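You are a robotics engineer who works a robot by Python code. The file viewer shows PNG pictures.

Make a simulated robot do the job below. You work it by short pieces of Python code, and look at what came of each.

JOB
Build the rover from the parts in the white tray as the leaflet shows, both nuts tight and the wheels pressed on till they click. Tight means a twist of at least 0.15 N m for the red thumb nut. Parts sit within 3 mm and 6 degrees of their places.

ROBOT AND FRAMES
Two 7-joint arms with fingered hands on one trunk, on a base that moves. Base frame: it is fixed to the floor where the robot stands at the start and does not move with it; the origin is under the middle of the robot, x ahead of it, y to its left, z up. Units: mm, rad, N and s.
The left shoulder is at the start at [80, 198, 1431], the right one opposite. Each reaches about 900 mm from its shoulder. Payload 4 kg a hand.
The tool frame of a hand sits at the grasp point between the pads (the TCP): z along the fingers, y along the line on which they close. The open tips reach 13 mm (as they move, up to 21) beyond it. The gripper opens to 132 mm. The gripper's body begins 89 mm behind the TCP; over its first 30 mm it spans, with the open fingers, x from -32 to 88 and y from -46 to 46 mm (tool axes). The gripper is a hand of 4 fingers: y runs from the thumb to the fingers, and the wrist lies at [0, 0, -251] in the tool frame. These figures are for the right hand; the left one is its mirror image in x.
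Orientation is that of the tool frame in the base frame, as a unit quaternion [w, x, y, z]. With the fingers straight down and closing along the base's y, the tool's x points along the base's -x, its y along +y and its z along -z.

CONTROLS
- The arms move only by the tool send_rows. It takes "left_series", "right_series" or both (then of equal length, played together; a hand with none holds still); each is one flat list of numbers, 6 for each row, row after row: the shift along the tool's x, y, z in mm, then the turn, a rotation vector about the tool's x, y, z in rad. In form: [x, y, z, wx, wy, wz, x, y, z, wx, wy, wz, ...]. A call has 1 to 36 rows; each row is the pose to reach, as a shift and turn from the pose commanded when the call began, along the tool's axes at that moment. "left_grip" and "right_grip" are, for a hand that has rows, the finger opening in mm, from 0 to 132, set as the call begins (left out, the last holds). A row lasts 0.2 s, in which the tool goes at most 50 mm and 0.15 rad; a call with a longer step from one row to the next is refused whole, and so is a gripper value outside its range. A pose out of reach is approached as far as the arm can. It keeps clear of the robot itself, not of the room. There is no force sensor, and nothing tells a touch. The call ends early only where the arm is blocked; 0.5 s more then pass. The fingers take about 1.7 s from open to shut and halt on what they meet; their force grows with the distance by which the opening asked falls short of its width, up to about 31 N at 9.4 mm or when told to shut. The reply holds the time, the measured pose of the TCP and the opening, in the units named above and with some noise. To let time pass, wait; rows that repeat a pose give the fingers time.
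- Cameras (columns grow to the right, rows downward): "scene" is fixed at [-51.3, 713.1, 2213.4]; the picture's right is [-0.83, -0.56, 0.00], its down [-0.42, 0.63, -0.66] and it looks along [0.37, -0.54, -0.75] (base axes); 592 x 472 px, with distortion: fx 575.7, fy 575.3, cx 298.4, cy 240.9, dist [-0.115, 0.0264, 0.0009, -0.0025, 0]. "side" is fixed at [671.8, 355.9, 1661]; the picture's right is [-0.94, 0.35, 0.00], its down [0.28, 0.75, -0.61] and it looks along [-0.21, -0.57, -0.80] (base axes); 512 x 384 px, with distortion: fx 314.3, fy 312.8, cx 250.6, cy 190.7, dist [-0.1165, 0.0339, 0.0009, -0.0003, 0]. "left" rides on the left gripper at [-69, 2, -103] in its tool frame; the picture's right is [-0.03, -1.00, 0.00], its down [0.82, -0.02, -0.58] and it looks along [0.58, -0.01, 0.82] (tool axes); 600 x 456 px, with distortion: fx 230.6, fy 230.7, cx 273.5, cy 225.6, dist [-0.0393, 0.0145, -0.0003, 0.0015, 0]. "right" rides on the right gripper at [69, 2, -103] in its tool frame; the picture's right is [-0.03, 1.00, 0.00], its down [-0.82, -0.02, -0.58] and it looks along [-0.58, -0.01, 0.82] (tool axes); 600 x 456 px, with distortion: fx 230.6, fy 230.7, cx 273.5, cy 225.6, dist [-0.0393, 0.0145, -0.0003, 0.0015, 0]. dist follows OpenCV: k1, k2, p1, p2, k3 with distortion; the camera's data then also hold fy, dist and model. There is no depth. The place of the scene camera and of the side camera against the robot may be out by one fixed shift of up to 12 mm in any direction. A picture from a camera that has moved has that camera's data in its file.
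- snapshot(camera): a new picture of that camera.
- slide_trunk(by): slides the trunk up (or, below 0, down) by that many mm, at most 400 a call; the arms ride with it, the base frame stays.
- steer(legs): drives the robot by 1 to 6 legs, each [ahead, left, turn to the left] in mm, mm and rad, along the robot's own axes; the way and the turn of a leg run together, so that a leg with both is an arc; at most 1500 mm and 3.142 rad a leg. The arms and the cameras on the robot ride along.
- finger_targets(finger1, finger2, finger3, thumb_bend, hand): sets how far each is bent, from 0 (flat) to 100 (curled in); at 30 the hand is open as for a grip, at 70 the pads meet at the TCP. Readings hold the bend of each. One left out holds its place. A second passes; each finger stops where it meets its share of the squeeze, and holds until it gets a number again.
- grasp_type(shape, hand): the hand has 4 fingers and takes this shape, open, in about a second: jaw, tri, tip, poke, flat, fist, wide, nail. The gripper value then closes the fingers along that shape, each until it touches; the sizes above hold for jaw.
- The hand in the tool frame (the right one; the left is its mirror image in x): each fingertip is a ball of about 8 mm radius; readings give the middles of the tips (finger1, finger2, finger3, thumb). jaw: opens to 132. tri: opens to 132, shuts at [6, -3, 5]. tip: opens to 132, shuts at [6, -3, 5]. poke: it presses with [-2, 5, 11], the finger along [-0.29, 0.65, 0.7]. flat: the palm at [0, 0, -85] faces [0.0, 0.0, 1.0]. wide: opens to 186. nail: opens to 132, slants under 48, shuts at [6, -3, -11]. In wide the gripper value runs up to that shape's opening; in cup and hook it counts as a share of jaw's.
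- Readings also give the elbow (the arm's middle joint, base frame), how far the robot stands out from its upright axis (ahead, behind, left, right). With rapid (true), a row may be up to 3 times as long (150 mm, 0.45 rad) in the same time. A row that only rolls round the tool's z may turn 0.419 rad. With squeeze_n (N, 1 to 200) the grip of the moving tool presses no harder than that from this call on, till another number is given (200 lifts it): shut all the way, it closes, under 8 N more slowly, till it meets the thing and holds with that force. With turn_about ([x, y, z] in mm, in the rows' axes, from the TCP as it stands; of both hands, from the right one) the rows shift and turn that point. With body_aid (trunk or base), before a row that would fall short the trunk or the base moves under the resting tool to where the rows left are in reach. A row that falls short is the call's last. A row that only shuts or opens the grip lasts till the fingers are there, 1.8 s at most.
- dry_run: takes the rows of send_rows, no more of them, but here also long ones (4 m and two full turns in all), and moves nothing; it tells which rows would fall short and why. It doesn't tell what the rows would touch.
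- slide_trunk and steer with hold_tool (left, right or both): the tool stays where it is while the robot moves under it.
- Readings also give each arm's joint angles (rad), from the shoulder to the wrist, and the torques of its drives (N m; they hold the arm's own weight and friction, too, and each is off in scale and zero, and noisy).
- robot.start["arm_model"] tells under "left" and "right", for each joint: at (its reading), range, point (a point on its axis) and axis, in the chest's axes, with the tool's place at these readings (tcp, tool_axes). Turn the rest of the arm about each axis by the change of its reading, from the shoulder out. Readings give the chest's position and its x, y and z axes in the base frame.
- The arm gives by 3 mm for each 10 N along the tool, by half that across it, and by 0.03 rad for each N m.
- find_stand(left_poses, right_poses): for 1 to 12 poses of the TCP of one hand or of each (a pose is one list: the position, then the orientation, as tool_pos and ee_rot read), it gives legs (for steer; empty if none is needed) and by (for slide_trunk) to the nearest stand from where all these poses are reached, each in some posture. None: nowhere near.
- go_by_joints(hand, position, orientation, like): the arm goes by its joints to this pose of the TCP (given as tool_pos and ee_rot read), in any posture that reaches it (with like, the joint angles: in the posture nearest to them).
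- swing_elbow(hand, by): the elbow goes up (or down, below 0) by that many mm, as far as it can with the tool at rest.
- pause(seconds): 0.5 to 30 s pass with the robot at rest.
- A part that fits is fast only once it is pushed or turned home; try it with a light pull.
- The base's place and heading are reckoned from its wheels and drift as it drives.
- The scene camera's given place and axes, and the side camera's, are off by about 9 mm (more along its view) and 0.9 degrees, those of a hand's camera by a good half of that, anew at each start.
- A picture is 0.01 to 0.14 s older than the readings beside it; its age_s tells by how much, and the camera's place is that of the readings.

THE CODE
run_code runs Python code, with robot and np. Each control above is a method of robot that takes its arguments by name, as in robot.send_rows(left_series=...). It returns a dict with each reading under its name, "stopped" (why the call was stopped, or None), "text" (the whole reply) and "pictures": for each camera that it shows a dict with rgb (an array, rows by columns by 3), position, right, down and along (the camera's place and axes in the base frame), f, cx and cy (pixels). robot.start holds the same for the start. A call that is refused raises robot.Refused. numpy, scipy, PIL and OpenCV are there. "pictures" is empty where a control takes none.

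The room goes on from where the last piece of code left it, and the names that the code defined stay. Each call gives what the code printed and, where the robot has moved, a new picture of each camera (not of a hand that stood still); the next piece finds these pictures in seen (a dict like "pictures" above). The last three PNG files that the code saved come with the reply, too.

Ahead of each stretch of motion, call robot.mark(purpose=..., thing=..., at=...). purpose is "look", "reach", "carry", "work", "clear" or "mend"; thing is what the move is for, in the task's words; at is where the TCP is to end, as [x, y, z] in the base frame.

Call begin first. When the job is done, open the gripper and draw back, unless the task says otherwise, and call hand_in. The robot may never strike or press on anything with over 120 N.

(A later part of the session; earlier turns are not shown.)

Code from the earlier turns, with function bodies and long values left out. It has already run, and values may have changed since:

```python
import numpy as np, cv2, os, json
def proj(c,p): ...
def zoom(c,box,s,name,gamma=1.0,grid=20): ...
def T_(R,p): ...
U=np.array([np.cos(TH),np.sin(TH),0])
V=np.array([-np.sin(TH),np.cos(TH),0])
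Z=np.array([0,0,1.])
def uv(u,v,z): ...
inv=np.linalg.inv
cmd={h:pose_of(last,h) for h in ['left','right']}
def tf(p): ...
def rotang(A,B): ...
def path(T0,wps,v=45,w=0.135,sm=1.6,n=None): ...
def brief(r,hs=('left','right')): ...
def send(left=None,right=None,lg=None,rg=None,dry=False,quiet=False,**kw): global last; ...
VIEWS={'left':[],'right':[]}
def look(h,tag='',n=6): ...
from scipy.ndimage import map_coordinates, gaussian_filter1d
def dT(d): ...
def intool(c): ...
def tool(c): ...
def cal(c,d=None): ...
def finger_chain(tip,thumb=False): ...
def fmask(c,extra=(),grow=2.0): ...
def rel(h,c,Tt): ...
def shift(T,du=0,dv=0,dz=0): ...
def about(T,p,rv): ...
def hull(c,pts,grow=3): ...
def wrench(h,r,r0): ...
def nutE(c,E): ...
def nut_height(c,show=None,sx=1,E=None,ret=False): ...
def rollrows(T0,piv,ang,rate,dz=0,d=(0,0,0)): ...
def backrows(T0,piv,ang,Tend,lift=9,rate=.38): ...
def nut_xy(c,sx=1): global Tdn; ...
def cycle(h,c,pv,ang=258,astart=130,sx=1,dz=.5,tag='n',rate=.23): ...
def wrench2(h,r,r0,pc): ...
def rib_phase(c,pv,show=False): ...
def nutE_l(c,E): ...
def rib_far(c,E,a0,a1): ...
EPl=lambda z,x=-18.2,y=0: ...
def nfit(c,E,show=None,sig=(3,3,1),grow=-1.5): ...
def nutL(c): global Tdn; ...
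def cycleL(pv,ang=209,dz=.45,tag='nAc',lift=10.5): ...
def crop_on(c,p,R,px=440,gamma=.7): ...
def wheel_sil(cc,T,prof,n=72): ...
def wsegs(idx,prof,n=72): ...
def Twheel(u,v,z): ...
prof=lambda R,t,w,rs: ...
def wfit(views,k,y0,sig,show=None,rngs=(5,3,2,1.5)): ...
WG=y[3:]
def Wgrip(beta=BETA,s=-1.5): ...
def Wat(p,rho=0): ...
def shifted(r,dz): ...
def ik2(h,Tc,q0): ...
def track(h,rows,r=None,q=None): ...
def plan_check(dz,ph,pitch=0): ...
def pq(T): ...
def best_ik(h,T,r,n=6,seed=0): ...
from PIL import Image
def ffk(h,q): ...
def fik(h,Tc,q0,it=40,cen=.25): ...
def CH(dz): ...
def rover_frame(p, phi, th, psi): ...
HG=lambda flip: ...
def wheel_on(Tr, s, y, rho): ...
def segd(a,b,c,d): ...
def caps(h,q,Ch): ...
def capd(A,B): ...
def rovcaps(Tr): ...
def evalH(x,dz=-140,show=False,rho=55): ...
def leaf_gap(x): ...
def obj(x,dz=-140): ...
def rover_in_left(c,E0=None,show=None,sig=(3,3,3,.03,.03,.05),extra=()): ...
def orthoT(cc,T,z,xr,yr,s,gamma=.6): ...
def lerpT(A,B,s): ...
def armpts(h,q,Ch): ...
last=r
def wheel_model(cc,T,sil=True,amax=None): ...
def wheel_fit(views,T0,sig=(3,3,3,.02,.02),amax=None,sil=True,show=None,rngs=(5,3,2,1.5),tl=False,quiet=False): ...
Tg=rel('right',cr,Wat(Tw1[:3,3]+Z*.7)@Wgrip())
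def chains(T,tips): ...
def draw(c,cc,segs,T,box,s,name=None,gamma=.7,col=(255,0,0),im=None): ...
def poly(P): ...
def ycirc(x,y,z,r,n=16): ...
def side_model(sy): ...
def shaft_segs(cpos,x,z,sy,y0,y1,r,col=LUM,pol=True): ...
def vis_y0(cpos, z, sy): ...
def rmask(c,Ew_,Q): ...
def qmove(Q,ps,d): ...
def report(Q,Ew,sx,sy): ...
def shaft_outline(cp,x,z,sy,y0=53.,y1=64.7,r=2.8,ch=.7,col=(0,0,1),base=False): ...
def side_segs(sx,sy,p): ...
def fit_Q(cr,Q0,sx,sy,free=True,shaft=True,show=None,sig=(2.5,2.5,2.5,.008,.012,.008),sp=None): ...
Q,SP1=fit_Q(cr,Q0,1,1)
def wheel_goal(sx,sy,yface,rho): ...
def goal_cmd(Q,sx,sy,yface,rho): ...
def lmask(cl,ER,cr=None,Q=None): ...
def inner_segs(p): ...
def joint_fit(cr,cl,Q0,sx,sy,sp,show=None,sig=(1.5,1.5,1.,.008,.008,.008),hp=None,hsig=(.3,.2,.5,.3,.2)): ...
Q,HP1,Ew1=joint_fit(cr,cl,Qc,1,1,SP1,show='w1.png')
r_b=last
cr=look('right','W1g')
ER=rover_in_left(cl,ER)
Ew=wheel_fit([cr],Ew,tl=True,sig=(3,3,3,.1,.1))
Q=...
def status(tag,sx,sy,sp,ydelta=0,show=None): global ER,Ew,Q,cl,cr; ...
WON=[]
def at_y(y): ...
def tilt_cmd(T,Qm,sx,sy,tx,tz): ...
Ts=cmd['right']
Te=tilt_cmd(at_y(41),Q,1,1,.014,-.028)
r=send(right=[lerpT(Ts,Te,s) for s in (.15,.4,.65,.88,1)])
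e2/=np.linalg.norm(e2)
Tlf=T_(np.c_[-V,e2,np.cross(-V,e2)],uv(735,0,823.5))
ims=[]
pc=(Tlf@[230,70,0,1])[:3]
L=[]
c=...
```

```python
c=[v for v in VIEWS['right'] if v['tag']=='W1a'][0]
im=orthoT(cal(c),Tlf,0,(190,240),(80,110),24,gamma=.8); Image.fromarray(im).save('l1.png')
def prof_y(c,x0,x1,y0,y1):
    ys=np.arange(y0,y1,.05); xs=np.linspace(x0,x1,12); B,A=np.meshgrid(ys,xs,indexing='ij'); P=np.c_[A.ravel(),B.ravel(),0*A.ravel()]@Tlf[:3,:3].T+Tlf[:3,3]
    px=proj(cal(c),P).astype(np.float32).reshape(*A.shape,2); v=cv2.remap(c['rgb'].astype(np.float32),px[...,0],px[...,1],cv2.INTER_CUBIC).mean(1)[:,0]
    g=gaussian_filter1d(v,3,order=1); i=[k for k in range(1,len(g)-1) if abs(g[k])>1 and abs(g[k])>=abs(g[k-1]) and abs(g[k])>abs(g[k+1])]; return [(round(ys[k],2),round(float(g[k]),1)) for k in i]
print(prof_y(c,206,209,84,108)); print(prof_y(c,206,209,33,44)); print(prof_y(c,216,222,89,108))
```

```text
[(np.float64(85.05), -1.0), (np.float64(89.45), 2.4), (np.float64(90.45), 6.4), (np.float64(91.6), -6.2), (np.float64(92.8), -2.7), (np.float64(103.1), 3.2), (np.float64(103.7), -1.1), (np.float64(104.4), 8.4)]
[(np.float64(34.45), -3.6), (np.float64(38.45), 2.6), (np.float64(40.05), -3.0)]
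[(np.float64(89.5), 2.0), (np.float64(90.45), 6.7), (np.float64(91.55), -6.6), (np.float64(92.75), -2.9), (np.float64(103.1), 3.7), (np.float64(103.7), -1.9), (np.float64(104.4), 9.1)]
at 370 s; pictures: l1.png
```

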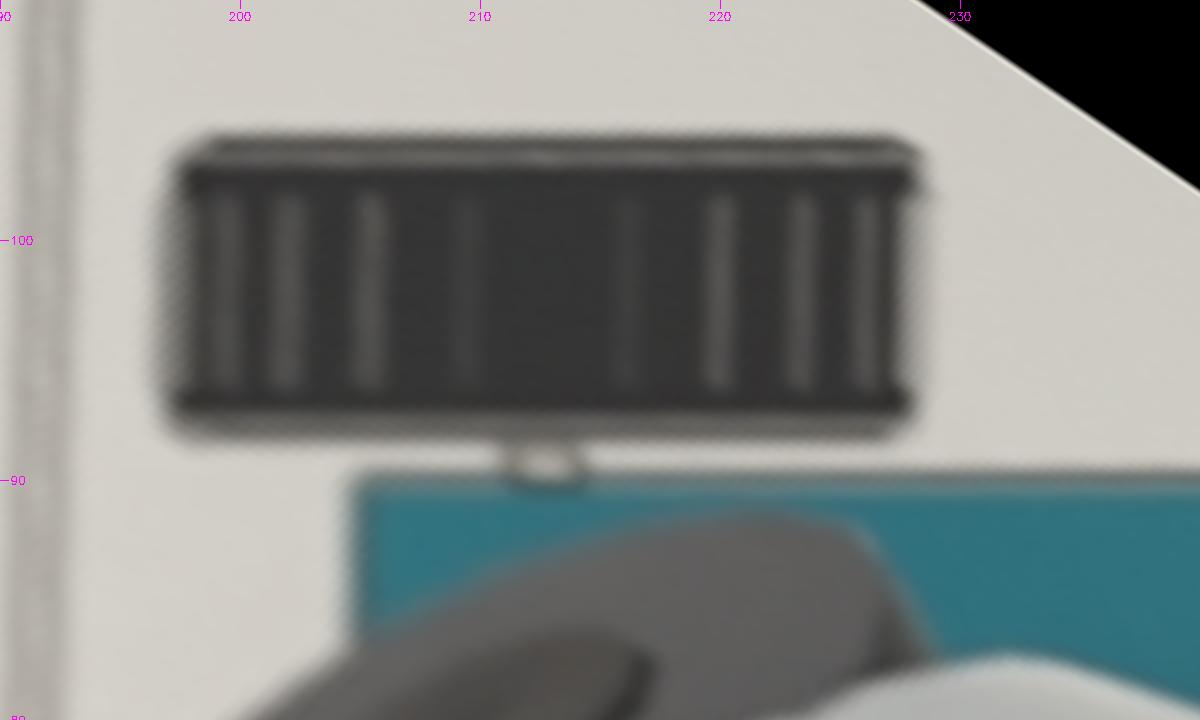

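```python
Ts=cmd['right']; Te=at_y(59.5)
r=send(right=[lerpT(Ts,Te,s) for s in (.15,.4,.65,.85,1)]); print(r['right_fingertips'],r['left_fingertips']); brief(r,('left',))
wrench('right',r,r_b); wrench('left',r,r_b)
W=status('W1j',1,1,SP1,0.7,show='w1.png')
```

```text
right uvz [524.1  68.  967.9] meas-cmd [ 0.2  1.3 -0.7] [-0.003  0.001 -0.   ] open 49.1 q [-0.55, -0.26, 1.22, 0.55, 1.78, -1.3, 0.92] tau [0.9, 9.56, 12.01, 6.77, 1.15, -0.31, -0.16]
t 371.6 stopped None [] trunk [-702.0, 138.0]
[[18.1, 32.8, 5.1], [-18.0, 31.7, 5.5], [-18.3, -31.4, 3.3], [18.5, -32.0, 3.5]] [[-17.9, 49.2, 5.0], [17.7, 49.2, 4.8], [17.9, -52.0, 5.0], [-18.7, -54.3, 4.7]]
left uvz [ 569.   139.1 1013.1] meas-cmd [ 1.5 -1.1  1.4] [-0.007  0.001  0.002] open 83.9 q [0.5, -0.09, 0.41, 2.26, 1.32, -2.61, -0.81] tau [2.53, 9.94, 10.05, 6.58, -1.13, -0.33, -0.29]
t 371.6 stopped None [] trunk [-702.0, 138.0]
F(u,v,z) [ 0.9  7.8 -1.6] F tool [0.6 1.6 7.8] M tool [-0.27  0.01  0.15] dtau [1.9, -0.49, 0.0, 0.56, 0.13, -0.54, -0.15]
F(u,v,z) [ 1.  -5.3 -0.4] F tool [0.6 5.3 0.6] M tool [-0.17  0.05 -0.13] dtau [2.11, 0.64, 0.47, 0.1, -1.33, -1.09, -0.13]
edge n 305 med|r| px 0.23 x [0.237, 1.337, 0.02, 0.008, -0.015, 0.018] sd [0.018, 0.041, 0.052, 0.001, 0.001, 0.0]
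edge n 117 med|r| px 0.11 x [-0.055, 0.644, 0.175, 0.008, -0.008, -0.006, -0.006, -0.001, 0.0, 0.0, -0.0, -0.001, 0.002] sd [0.132, 0.157, 0.186, 0.008, 0.003, 0.005, 0.099, 0.047, 0.1, 0.1, 0.1, 0.007, 0.006]
wheel in hand [-0.48  0.72  3.51] [0.174 0.001 0.985] rover in hand [-1.18 -0.17 -8.99] [0.056 0.049 0.01 ]
hub-shaft dx -0.06 dz -0.63  hub face y 55.1  axis tilt x 0.010 z -0.014
at 372 s; pictures: scene, right, left, side, w1.png
```

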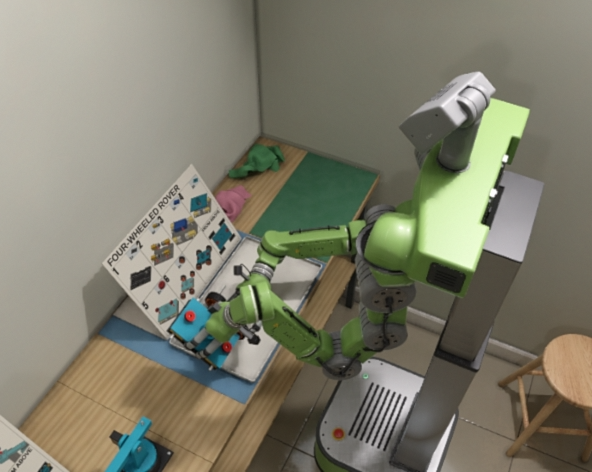

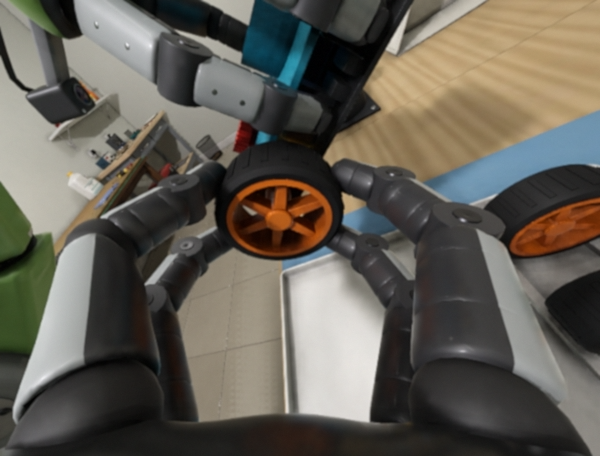

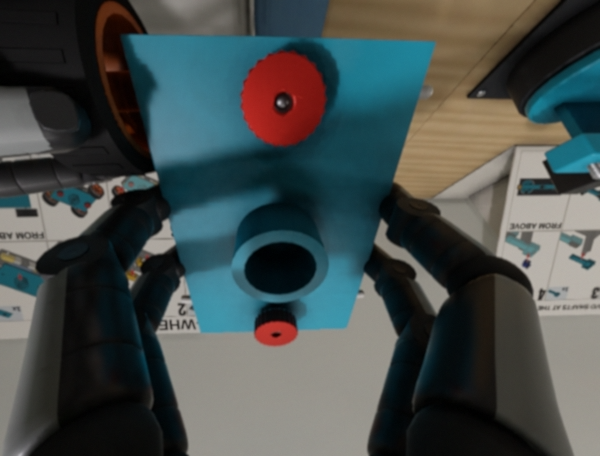

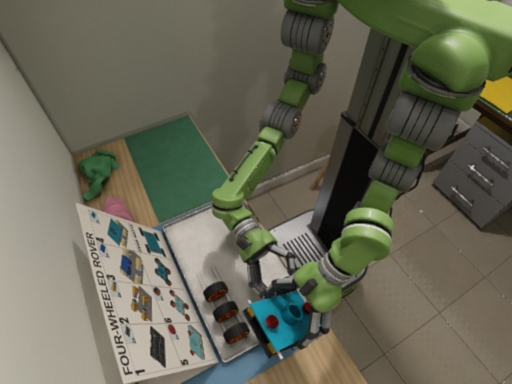

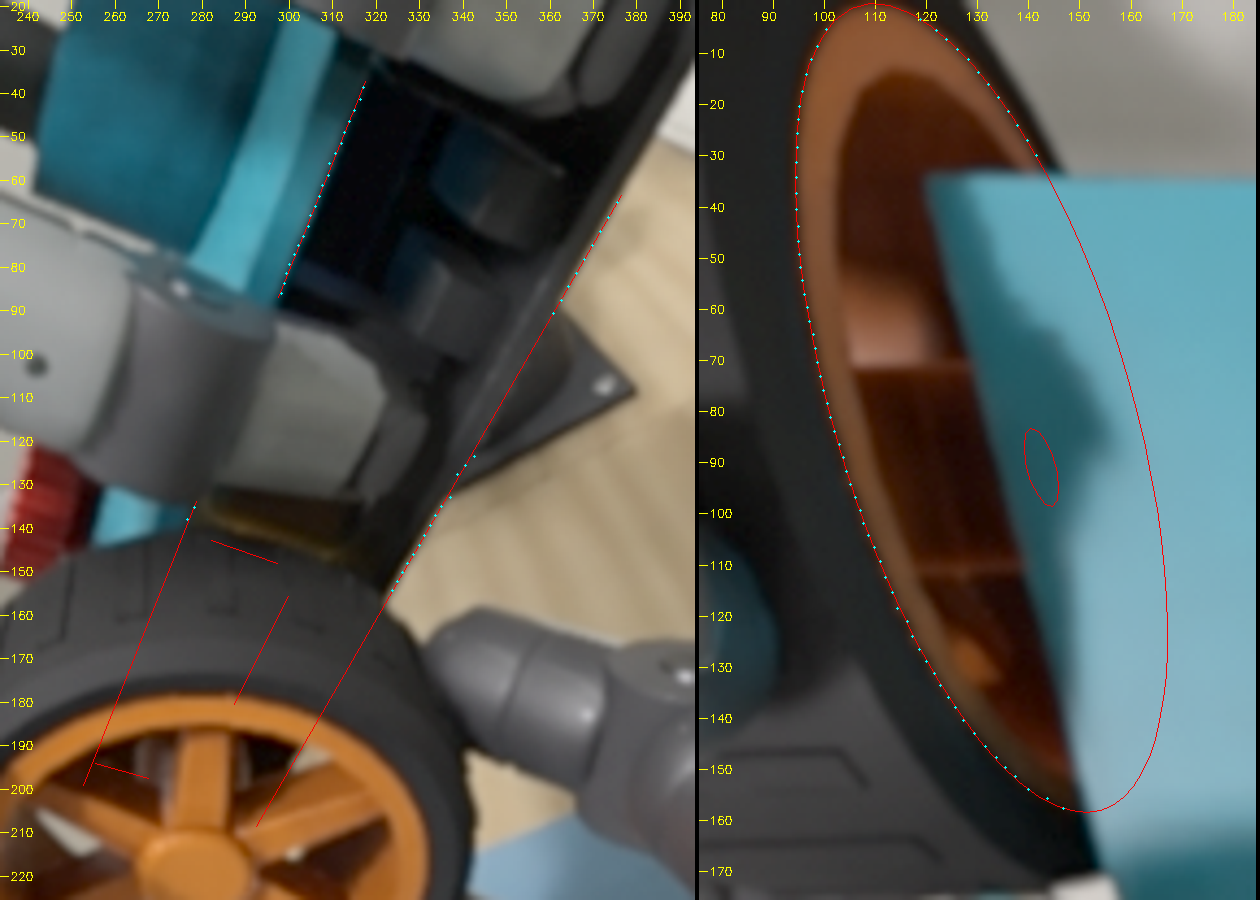

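```python
WON.append(W.copy()); WREC={(1,1):W.copy()}
def cyl_d(P,T,R=32.7,hw=12.2):
    q=(P-T[:3,3])@T[:3,:3]; a=np.hypot(q[:,0],q[:,1])-R; b=np.abs(q[:,2])-hw
    return np.hypot(np.maximum(a,0),np.maximum(b,0))+np.minimum(np.maximum(a,b),0)
def handpts(T,tips,held=None):
    P=[];R=[]
    for t in tips:
        ch=finger_chain(np.array(t)); rad=[8.3,11.5,13,14]
        for k in range(3):
            for s in np.linspace(0,1,5): P.append(ch[k]*(1-s)+ch[k+1]*s); R.append(rad[k]*(1-s)+rad[k+1]*s)
    P+=[[0,0,-120],[0,0,-170],[69,0,-110]]; R+=[48,48,25]
    if held is not None:
        for a in np.radians(np.arange(0,360,20)):
            for z in(-9,9): P.append((held@[29.5*np.cos(a),29.5*np.sin(a),z,1])[:3]); R.append(3.2)
    return np.array(P,float)@T[:3,:3].T+T[:3,3],np.array(R)
def box_d(P,T,lo,hi):
    q=(P-T[:3,3])@T[:3,:3]; return np.linalg.norm(np.maximum(np.maximum(lo-q,q-hi),0),axis=1)
OPEN=lambda o:[[18,o/2+8,5],[-18,o/2+8,5],[-18,-o/2-8,5],[18,-o/2-8,5]]
def gaps(rows,tips,left,held=None,TL=None):
    out=[]
    for i,T in enumerate(rows):
        Tl=(cmd['left'] if TL is None else TL[i]); Tr=Tl@ER; P,R=handpts(T,tips,held); PL,RL=handpts(Tl@np.diag([-1.,1,1,1]),last['left_fingertips'])
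        g1=min([(cyl_d(P,Wat(WPR[k]))-R).min() for k in left]+[999]); g2=min([(cyl_d(P,Tr@W)-R).min() for W in WON]+[999])
        g3=(box_d(P,Tr,np.array([-78,-51,-32]),np.array([78,51,0]))-R).min(); g4=(np.linalg.norm(P[:,None]-PL[None],axis=2)-R[:,None]-RL[None]).min()
        out.append([g1,g2,g3,g4,(P[:,2]-R).min()])
    print('gaps [tray wheels, mounted wheels, rover, left hand, lowest z]'); print(np.round(out).astype(int).T)
WPR=[uv(662.1,v,857.) for v in(-96.2,-36,23.6,83.9)]
GC=lambda k,back=0,dz=0:shift(Wat(WPR[k])@Wgrip(),-.3,1.8-back,3.2+dz)   # commanded grasp pose
print(tf(GC(0)[:3,3]),tf(Tg[:3,3]))
T0=at_y(56.5); back=at_y(56.5+45); Tpre=GC(1,30,1.5)
w2=lerpT(back,Tpre,.55); w2[:3,3]=uv(590,-75,935); w3=GC(1,62,22); w3=shift(w3,-6,0,0)
rows=[T0,T0]+path(T0,[(back,18),(w2,34),(w3,30),(Tpre,18)],w=.12)
gaps(rows,OPEN(66),[1,2,3]); track('right',rows);
```

```text
[ 661.8        -100.28466529  861.21227974] [ 661.77794323 -100.31133212  860.07254492]
gaps [tray wheels, mounted wheels, rover, left hand, lowest z]
[[ 82  82  82  82  80  69  52  37  27  27  35  37  27  15  11]
 [  1   1   1   3  17  37  63  90 113 128 144 158 156 149 147]
 [ 11  11  15  28  45  67  91 118 142 159 176 190 188 182 180]
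 [ 20  20  23  32  44  61  85 111 138 158 177 192 192 187 185]
 [921 921 921 921 920 916 910 905 897 885 871 858 847 839 836]]
right n 15 err 0.0  min [-0.55, -0.29, 0.33, 0.61, 1.76, -1.72, 0.27] max [-0.12, 0.36, 1.15, 0.84, 1.89, -1.3, 1.03]
at 372 s; pictures: none, as the robot has not moved
```

```python
robot.mark(purpose='clear',thing='first wheel',at=back[:3,3].round(1).tolist())
r=send(right=[T0],rg=68,quiet=True); print(r['right_opening'],r['time'])
robot.mark(purpose='reach',thing='second wheel',at=GC(1)[:3,3].round(1).tolist())
r=send(right=rows[2:]); r_free=r
cr=look('right','W2b'); cl=look('left','W2b')
Tw=wheel_fit([cr],Wat(WPR[1]),amax=5,show='w0.png'); print(tf(Tw[:3,3]))
print('wheel in tool',(inv(tool(cr))@Tw)[:3,3].round(1), r['chest position'])
Image.fromarray(cl['rgb']).resize((1200,912),Image.LANCZOS).save('w1.png')
```

```text
54.6 372.3
right uvz [661.9 -72.7 862.9] meas-cmd [ 0.1 -2.6  0.2] [0.    0.003 0.007] open 67.5 q [-0.17, 0.3, 0.59, 0.34, 1.88, -1.6, 0.18] tau [-0.84, 13.75, 10.62, 5.73, 0.9, 0.15, 0.02]
t 375.4 stopped None [] trunk [-702.0, 138.0]
edge n 102 med|r| px 0.22 x [1.06, -0.239, -1.273, 0.002, 0.002] sd [0.274, 0.077, 0.291, 0.005, 0.005]
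[661.86062836 -37.27308337 858.06037933]
wheel in tool [ 2.9  0.  34.9] [139.4, -183.1, 1294.6]
at 375 s; pictures: scene, right, side, w0.png, w1.png
```

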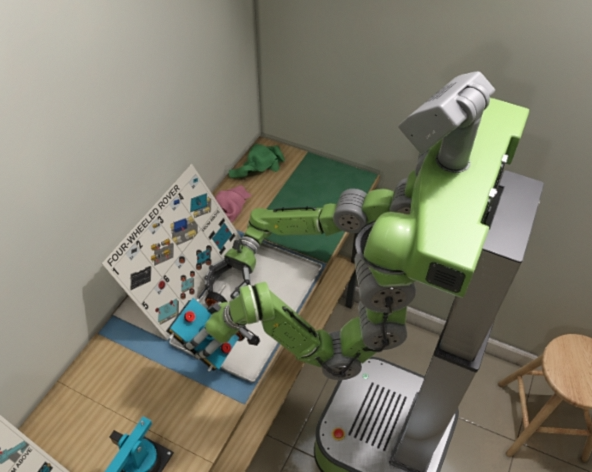

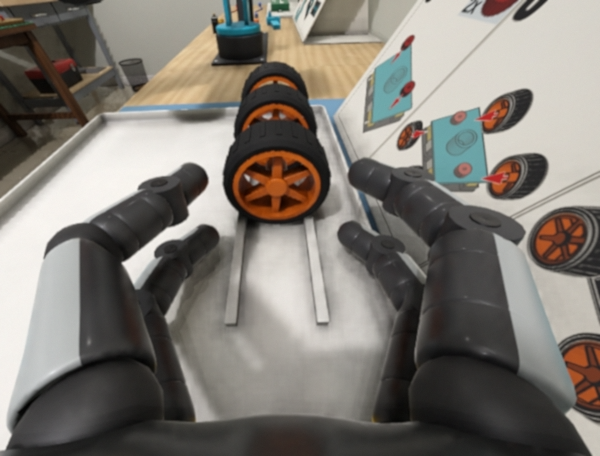

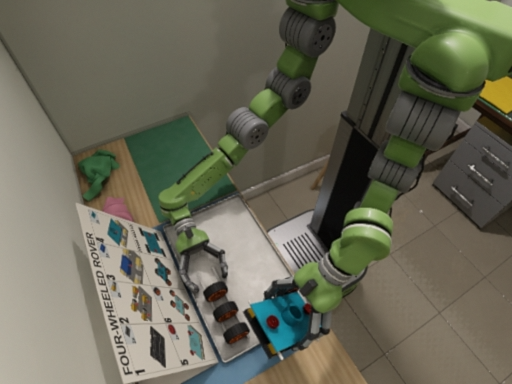

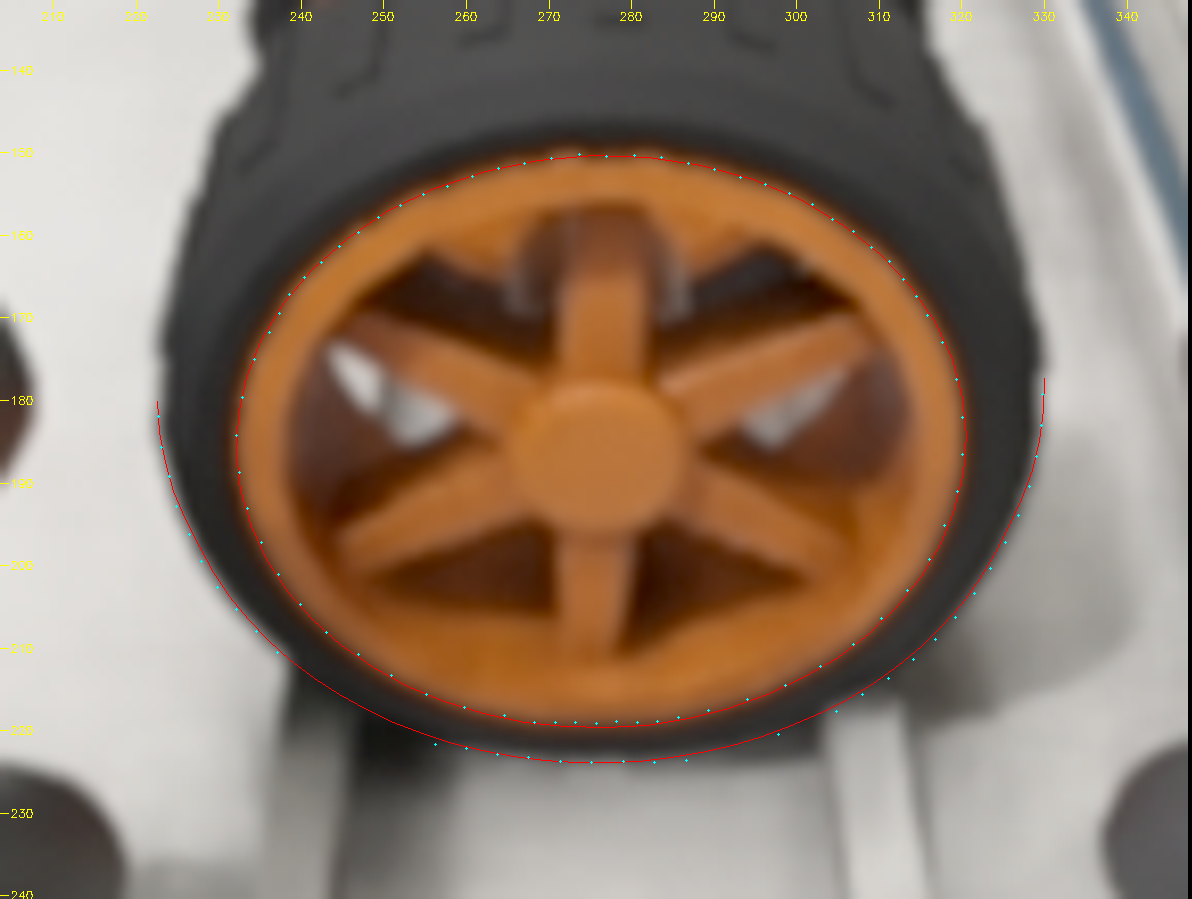

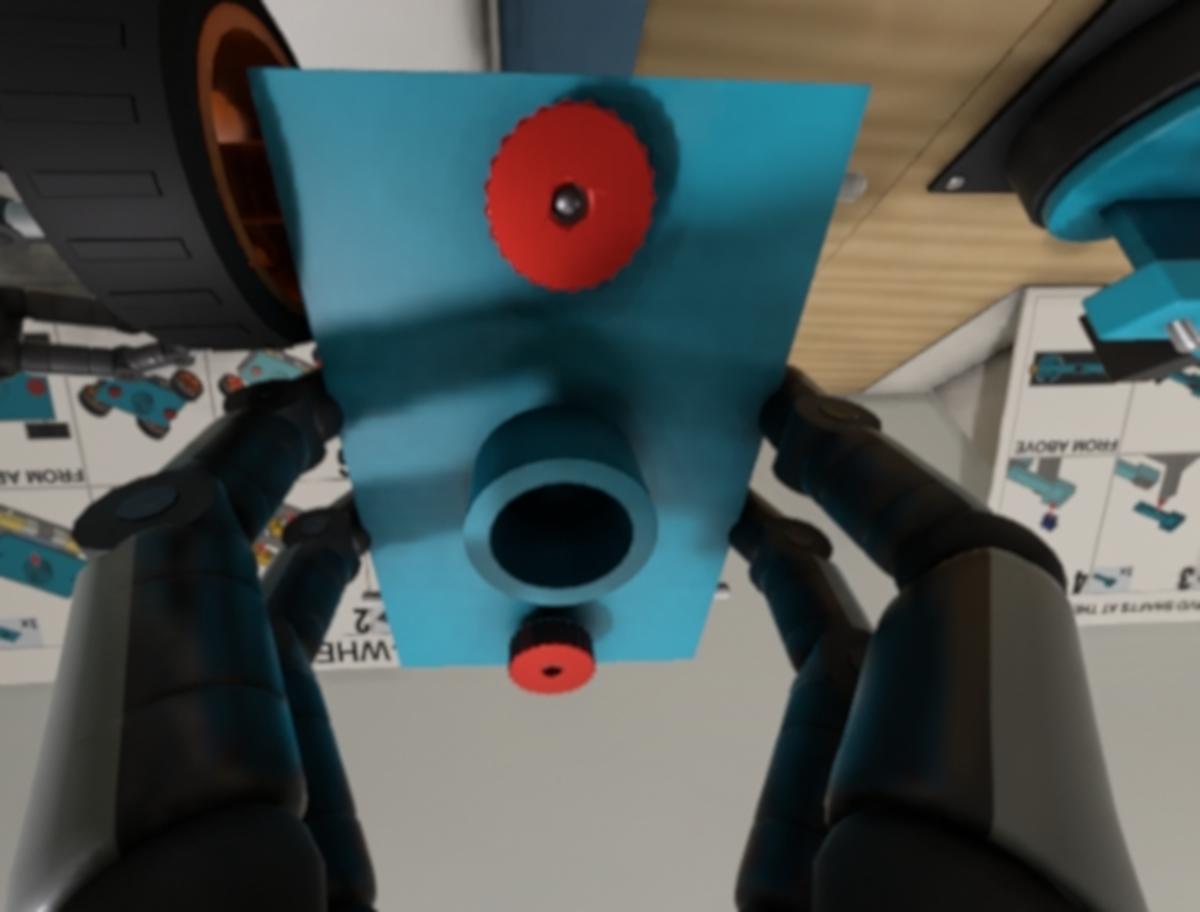

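```python
def grasp_wheel(Tw,tag):
    global cr,Ew
    Tg=rel('right',cr,Wat(Tw[:3,3]+Z*1.6-V*.5)@Wgrip())
    r=send(right=path(cmd['right'],[(shift(Tg,0,-14,.3),12),(Tg,10)]),quiet=True); wrench('right',r,r_free)
    r=send(right=[cmd['right']],rg=0,squeeze_n=200); print(r['right_fingertips'],r['right_bend'])
    cr=look('right',tag); Ew=wheel_fit([cr],dT([0,0,-2,0,0,0])@inv(Wgrip()),show='w0.png',tl=True,sig=(3,3,3,.1,.1)); print('wheel in tool',Ew[:3,3].round(1),Ew[:3,2].round(3))
grasp_wheel(Tw,'W2d')
def rover_now(cl):
    ct=intool(cl); an=np.radians(np.arange(0,360,10)); P=np.concatenate([np.c_[r_*np.cos(an),r_*np.sin(an),np.full(36,z)] for z,r_ in prof(*WG[:4])]); ex=[]
    for W in WON:
        X=ER@W; PP=P@X[:3,:3].T+X[:3,3]; PP=PP[(P@W[:3,:3].T+W[:3,3])[:,2]>-1]; ex.append(hull(ct,PP,2))
    return rover_in_left(cl,ER,extra=ex)
ER=rover_now(cl); TRv=tool(cl)@ER
T0=cmd['right']; Tso=TRv@wheel_goal(-1,1,138,68)@inv(Ew); Tso[:3,3]+=uv(0,2,1)
w1=shift(T0,0,-4,24); w2=lerpT(w1,Tso,.35); w2[:3,3]=uv(645,-50,950)
rows=path(T0,[(w1,11),(w2,30),(Tso,30)],w=.14); track('right',rows); gaps(rows,last['right_fingertips'],[2,3],held=Ew); print(tf(Tso[:3,3]))
def leafgap(rows,tips): 
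    return [round(float((((handpts(T,tips)[0]-Tlf[:3,3])@Tlf[:3,2])*np.sign(-U@Tlf[:3,2])-handpts(T,tips)[1]).min())) for T in rows]
print(leafgap(rows,last['right_fingertips']))
```

```text
F(u,v,z) [-2.2 -1.7  3.5] F tool [ 3.  -2.2 -2.4] M tool [-0.46 -0.18 -0.04] dtau [-0.43, -0.71, -1.23, -0.82, -0.48, 0.02, 0.04]
right uvz [661.  -43.4 859.1] meas-cmd [-0.8 -1.6 -1.2] [-0.003 -0.     0.003] open 48.6 q [-0.23, 0.33, 0.55, 0.34, 1.88, -1.52, 0.13] tau [-0.14, 14.97, 10.35, 5.49, 0.95, 0.15, -0.01]
t 378.3 stopped None [] trunk [-702.0, 138.0]
[[18.0, 33.1, 5.1], [-18.2, 32.1, 5.1], [-17.7, -30.8, 5.1], [19.0, -31.4, 5.0]] [55.0, 56.0, 56.0, 55.0]
edge n 120 med|r| px 0.15 x [-0.6, 0.802, 0.585, 0.01, -0.023] sd [0.201, 0.078, 0.185, 0.004, 0.003]
wheel in tool [-0.1  0.8  4.7] [ 0.203 -0.01   0.979]
edge n 291 med|r| px 0.33 x [-0.162, -0.371, -0.113, -0.009, 0.011, 0.002] sd [0.022, 0.038, 0.051, 0.001, 0.001, 0.001]
right n 18 err 0.0  min [-0.34, -0.02, 0.42, 0.46, 1.78, -1.55, -1.31] max [-0.22, 0.34, 0.57, 1.34, 1.88, -1.23, 0.28]
gaps [tray wheels, mounted wheels, rover, left hand, lowest z]
[[ 36  38  40  41  42  43  47  53  57  62  66  71  78  85  92 101 106 108]
 [130 127 124 119 115 111 109 106 102  98  93  90  87  84  83  82  83  83]
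 [161 158 153 148 144 140 135 130 124 118 112 106 102  97  93  89  84  83]
 [167 163 158 152 147 141 135 129 122 115 108 102  95  89  83  78  73  72]
 [830 839 849 862 874 883 892 900 907 914 921 929 938 948 959 966 973 975]]
[ 623.78581832  -10.05848068 1043.15240807]
[25, 29, 35, 45, 57, 70, 83, 96, 108, 120, 131, 136, 138, 140, 143, 145, 147, 148]
at 378 s; pictures: scene, right, side, w0.png
```

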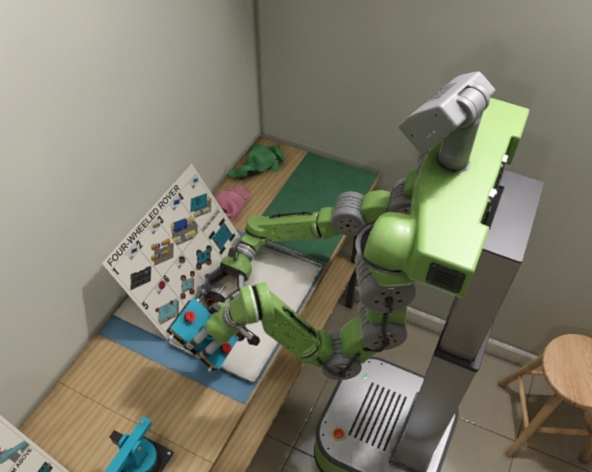

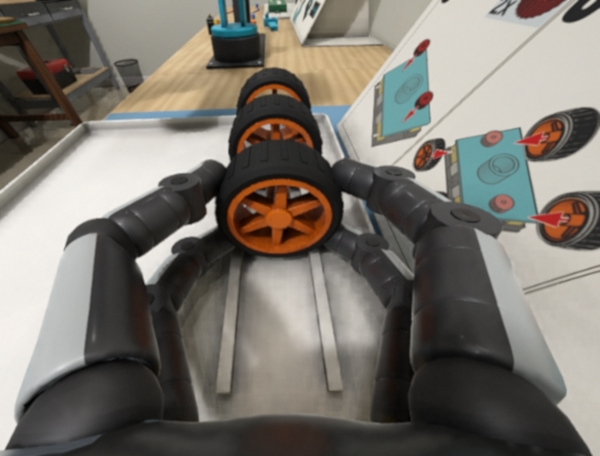

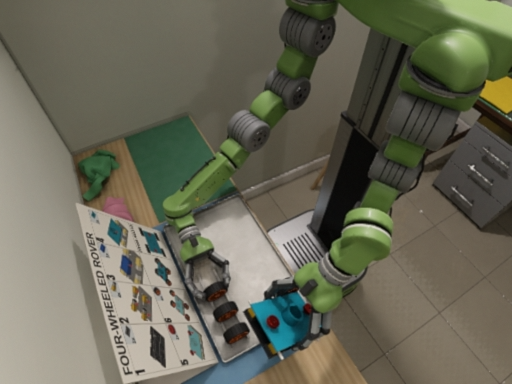

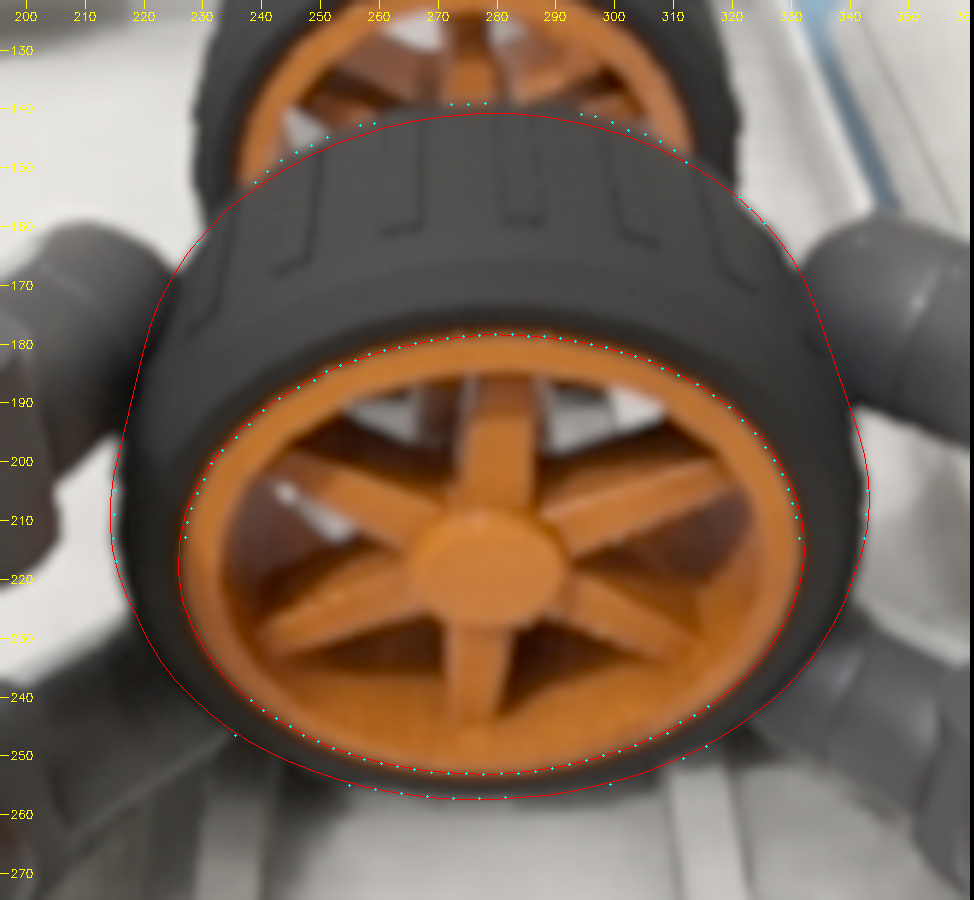

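```python
robot.mark(purpose='carry',thing='second wheel',at=(TRv@wheel_goal(-1,1,55,68)@inv(Ew))[:3,3].round(1).tolist())
rows=path(T0,[(w1,11),(w2,30),(Tso,30)],w=.148)
r=send(right=rows); print(r['right_fingertips'])
cr=look('right','W2e'); cl=look('left','W2e')
ER=rover_now(cl); TRv=tool(cl)@ER
Ew=wheel_fit([cr],Ew,show='w0.png',tl=True,sig=(3,3,3,.1,.1)); print('wheel in tool',Ew[:3,3].round(2),Ew[:3,2].round(3))
Q0=inv(tool(cr))@TRv; report(Q0,Ew,-1,1)
SP=SP1+np.array([0,0,0,.5,.5,0])
Q,SP2=fit_Q(cr,Q0,-1,1,show='w1.png'); report(Q,Ew,-1,1); print(SP2)
Image.fromarray(cr['rgb']).resize((1200,912),Image.LANCZOS).save('w2.png')
```

```text
right uvz [ 622.7  -11.5 1042.4] meas-cmd [-1.1 -1.4 -0.8] [-0.001 -0.001  0.001] open 48.3 q [-0.34, -0.12, 0.72, 1.12, 1.92, -1.23, -1.4] tau [-1.39, 11.32, 11.06, 6.69, 0.98, 0.44, 0.05]
t 382.5 stopped None [] trunk [-702.0, 138.0]
[[18.0, 33.1, 5.1], [-18.2, 32.1, 5.1], [-17.7, -30.8, 5.1], [19.0, -31.4, 5.0]]
edge n 295 med|r| px 0.34 x [0.03, 0.074, 0.124, -0.002, 0.003, 0.0] sd [0.023, 0.038, 0.051, 0.001, 0.001, 0.001]
edge n 145 med|r| px 0.26 x [0.482, -0.039, -0.68, -0.001, 0.005] sd [0.158, 0.08, 0.164, 0.004, 0.003]
wheel in tool [0.22 0.77 3.9 ] [ 0.208 -0.009  0.978]
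hub-shaft dx 0.85 dz 0.70  hub face y 138.5  axis tilt x 0.005 z 0.002
edge n 117 med|r| px 0.12 x [2.135, -0.386, -1.65, -0.001, -0.015, -0.002, 0.772, 0.58, 0.847, 0.903, 0.808, -0.137] sd [0.951, 2.103, 0.411, 0.008, 0.002, 0.008, 0.253, 0.417, 0.252, 0.478, 0.434, 1.46]
hub-shaft dx -1.41 dz 2.43  hub face y 138.9  axis tilt x 0.007 z 0.001
[ -5.51479136 -31.45059085 -20.64262556  36.89172858  73.226427
  51.02042699]
at 382 s; pictures: scene, right, side, w0.png, w1.png, w2.png
```

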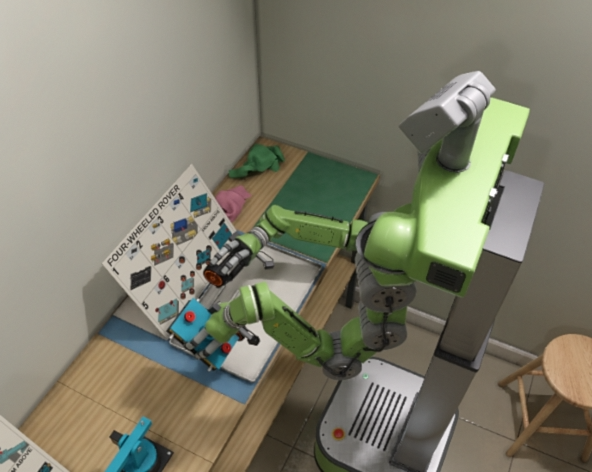

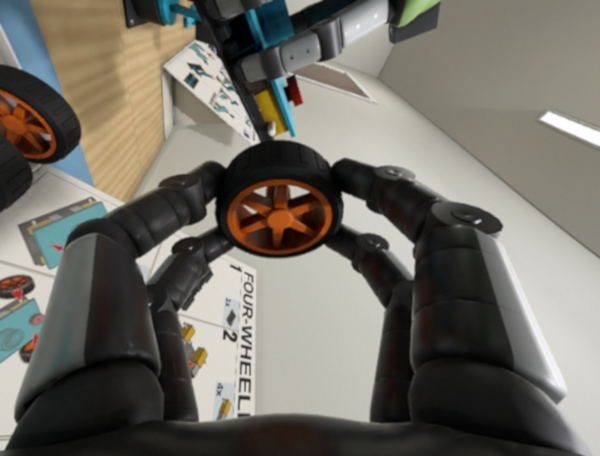

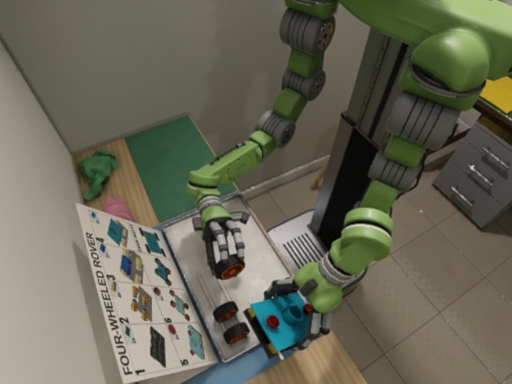

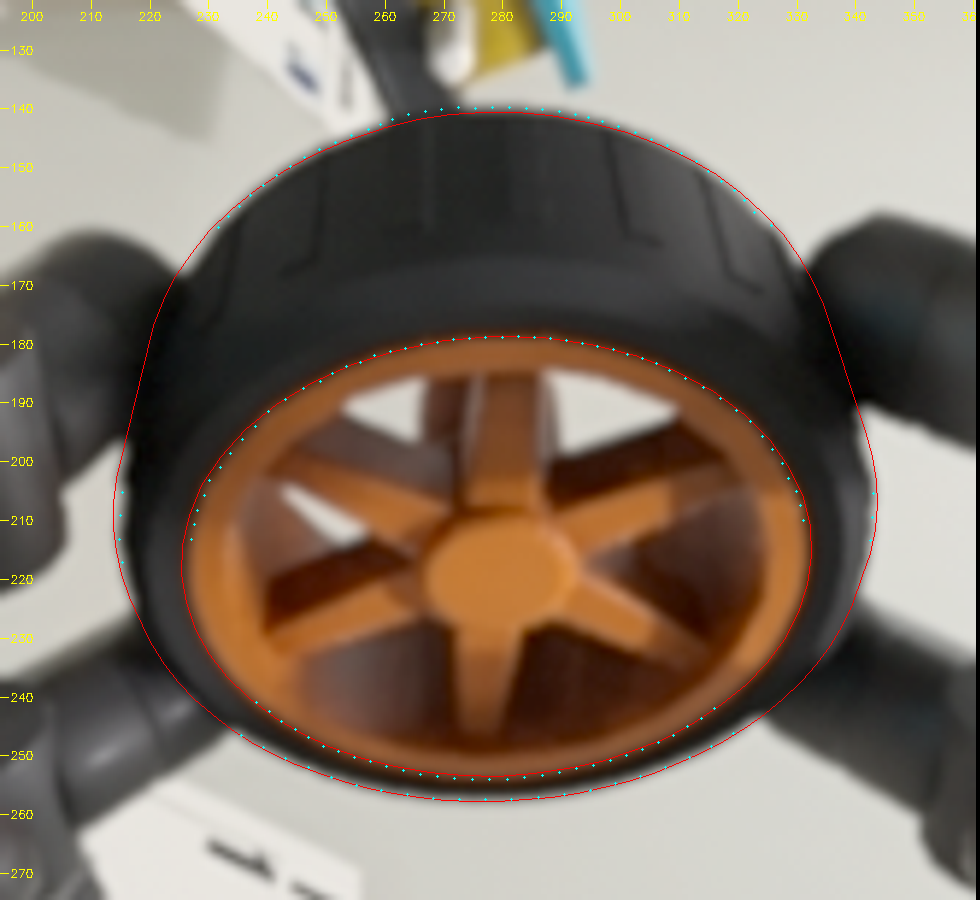

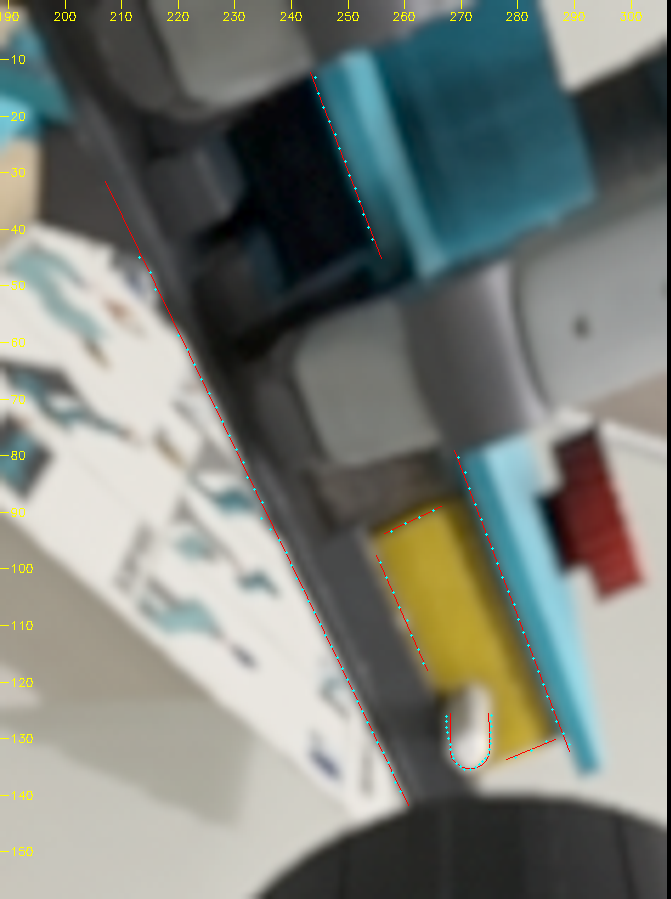

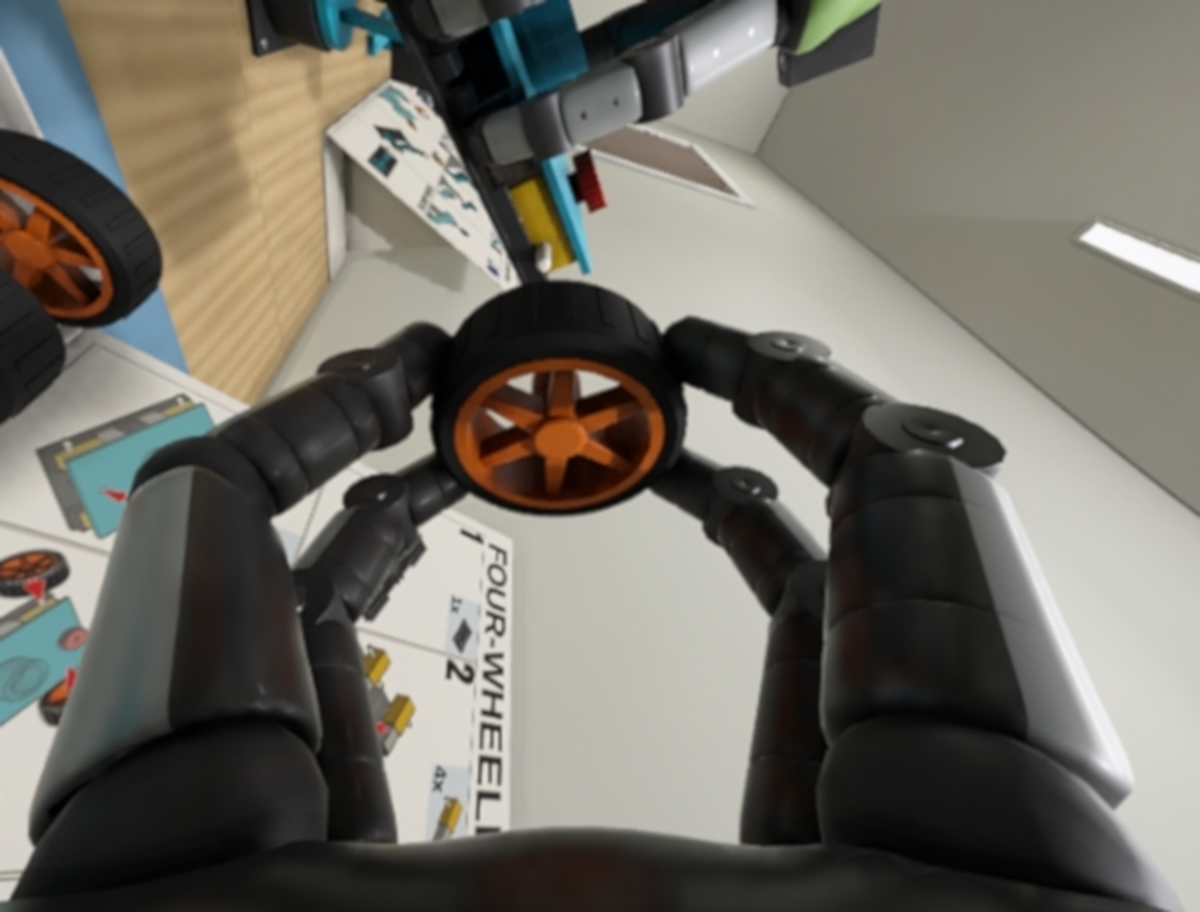

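```python
Tn_=goal_cmd(Q,-1,1,72.5,68); print(tf(Tn_[:3,3]-cmd['right'][:3,3]),np.degrees(rotang(Tn_,cmd['right'])))
r=send(right=path(cmd['right'],[(Tn_,22)])); print(r['right_fingertips'])
cr0,cl0,Qs=cr,cl,Q
cr=look('right','W2f'); cl=look('left','W2f')
ER=rover_now(cl)
Ew=wheel_fit([cr],Ew,tl=True,sig=(3,3,3,.1,.1)); print(Ew[:3,3].round(2),Ew[:3,2].round(3))
Qc=Ew@inv(wheel_goal(-1,1,71,68))
Q,_,Ew1=joint_fit(cr,cl,Qc,-1,1,SP2,show='w1.png',hp=HP1,hsig=(.1,.05,.1,.1,.1)); report(Q,Ew1,-1,1)
zoom(cl,(120,220,230,350),7,'w2.png',gamma=.6,grid=10);
```

```text
[-0.82635484 66.45048273 -1.53751649] 0.9053373706246086
right uvz [ 622.3   55.4 1040.5] meas-cmd [-0.6 -1.  -1.1] [ 0.001 -0.001 -0.   ] open 48.3 q [-0.49, -0.01, 0.66, 1.04, 1.86, -1.04, -1.47] tau [-0.59, 11.85, 11.33, 7.13, 0.83, 0.37, 0.05]
t 384.0 stopped None [] trunk [-702.0, 138.0]
[[18.0, 33.1, 5.1], [-18.2, 32.1, 5.1], [-17.7, -30.8, 5.1], [19.0, -31.4, 5.0]]
edge n 288 med|r| px 0.34 x [0.023, 0.02, 0.069, 0.0, 0.001, -0.0] sd [0.023, 0.039, 0.051, 0.001, 0.001, 0.001]
edge n 138 med|r| px 0.23 x [-0.466, 0.026, 0.35, 0.002, -0.01] sd [0.167, 0.072, 0.164, 0.004, 0.003]
[-0.17  0.79  4.34] [ 0.198 -0.011  0.98 ]
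edge n 63 med|r| px 0.12 x [0.221, 2.006, 1.064, 0.001, 0.002, 0.005, 0.0, 0.0, 0.0, 0.0, 0.0, 0.0, 0.0] sd [0.275, 0.558, 0.215, 0.008, 0.003, 0.007, 0.1, 0.05, 0.1, 0.1, 0.1, 0.008, 0.008]
hub-shaft dx -0.17 dz -1.08  hub face y 69.0  axis tilt x -0.005 z 0.001
at 384 s; pictures: scene, right, side, w1.png, w2.png
```

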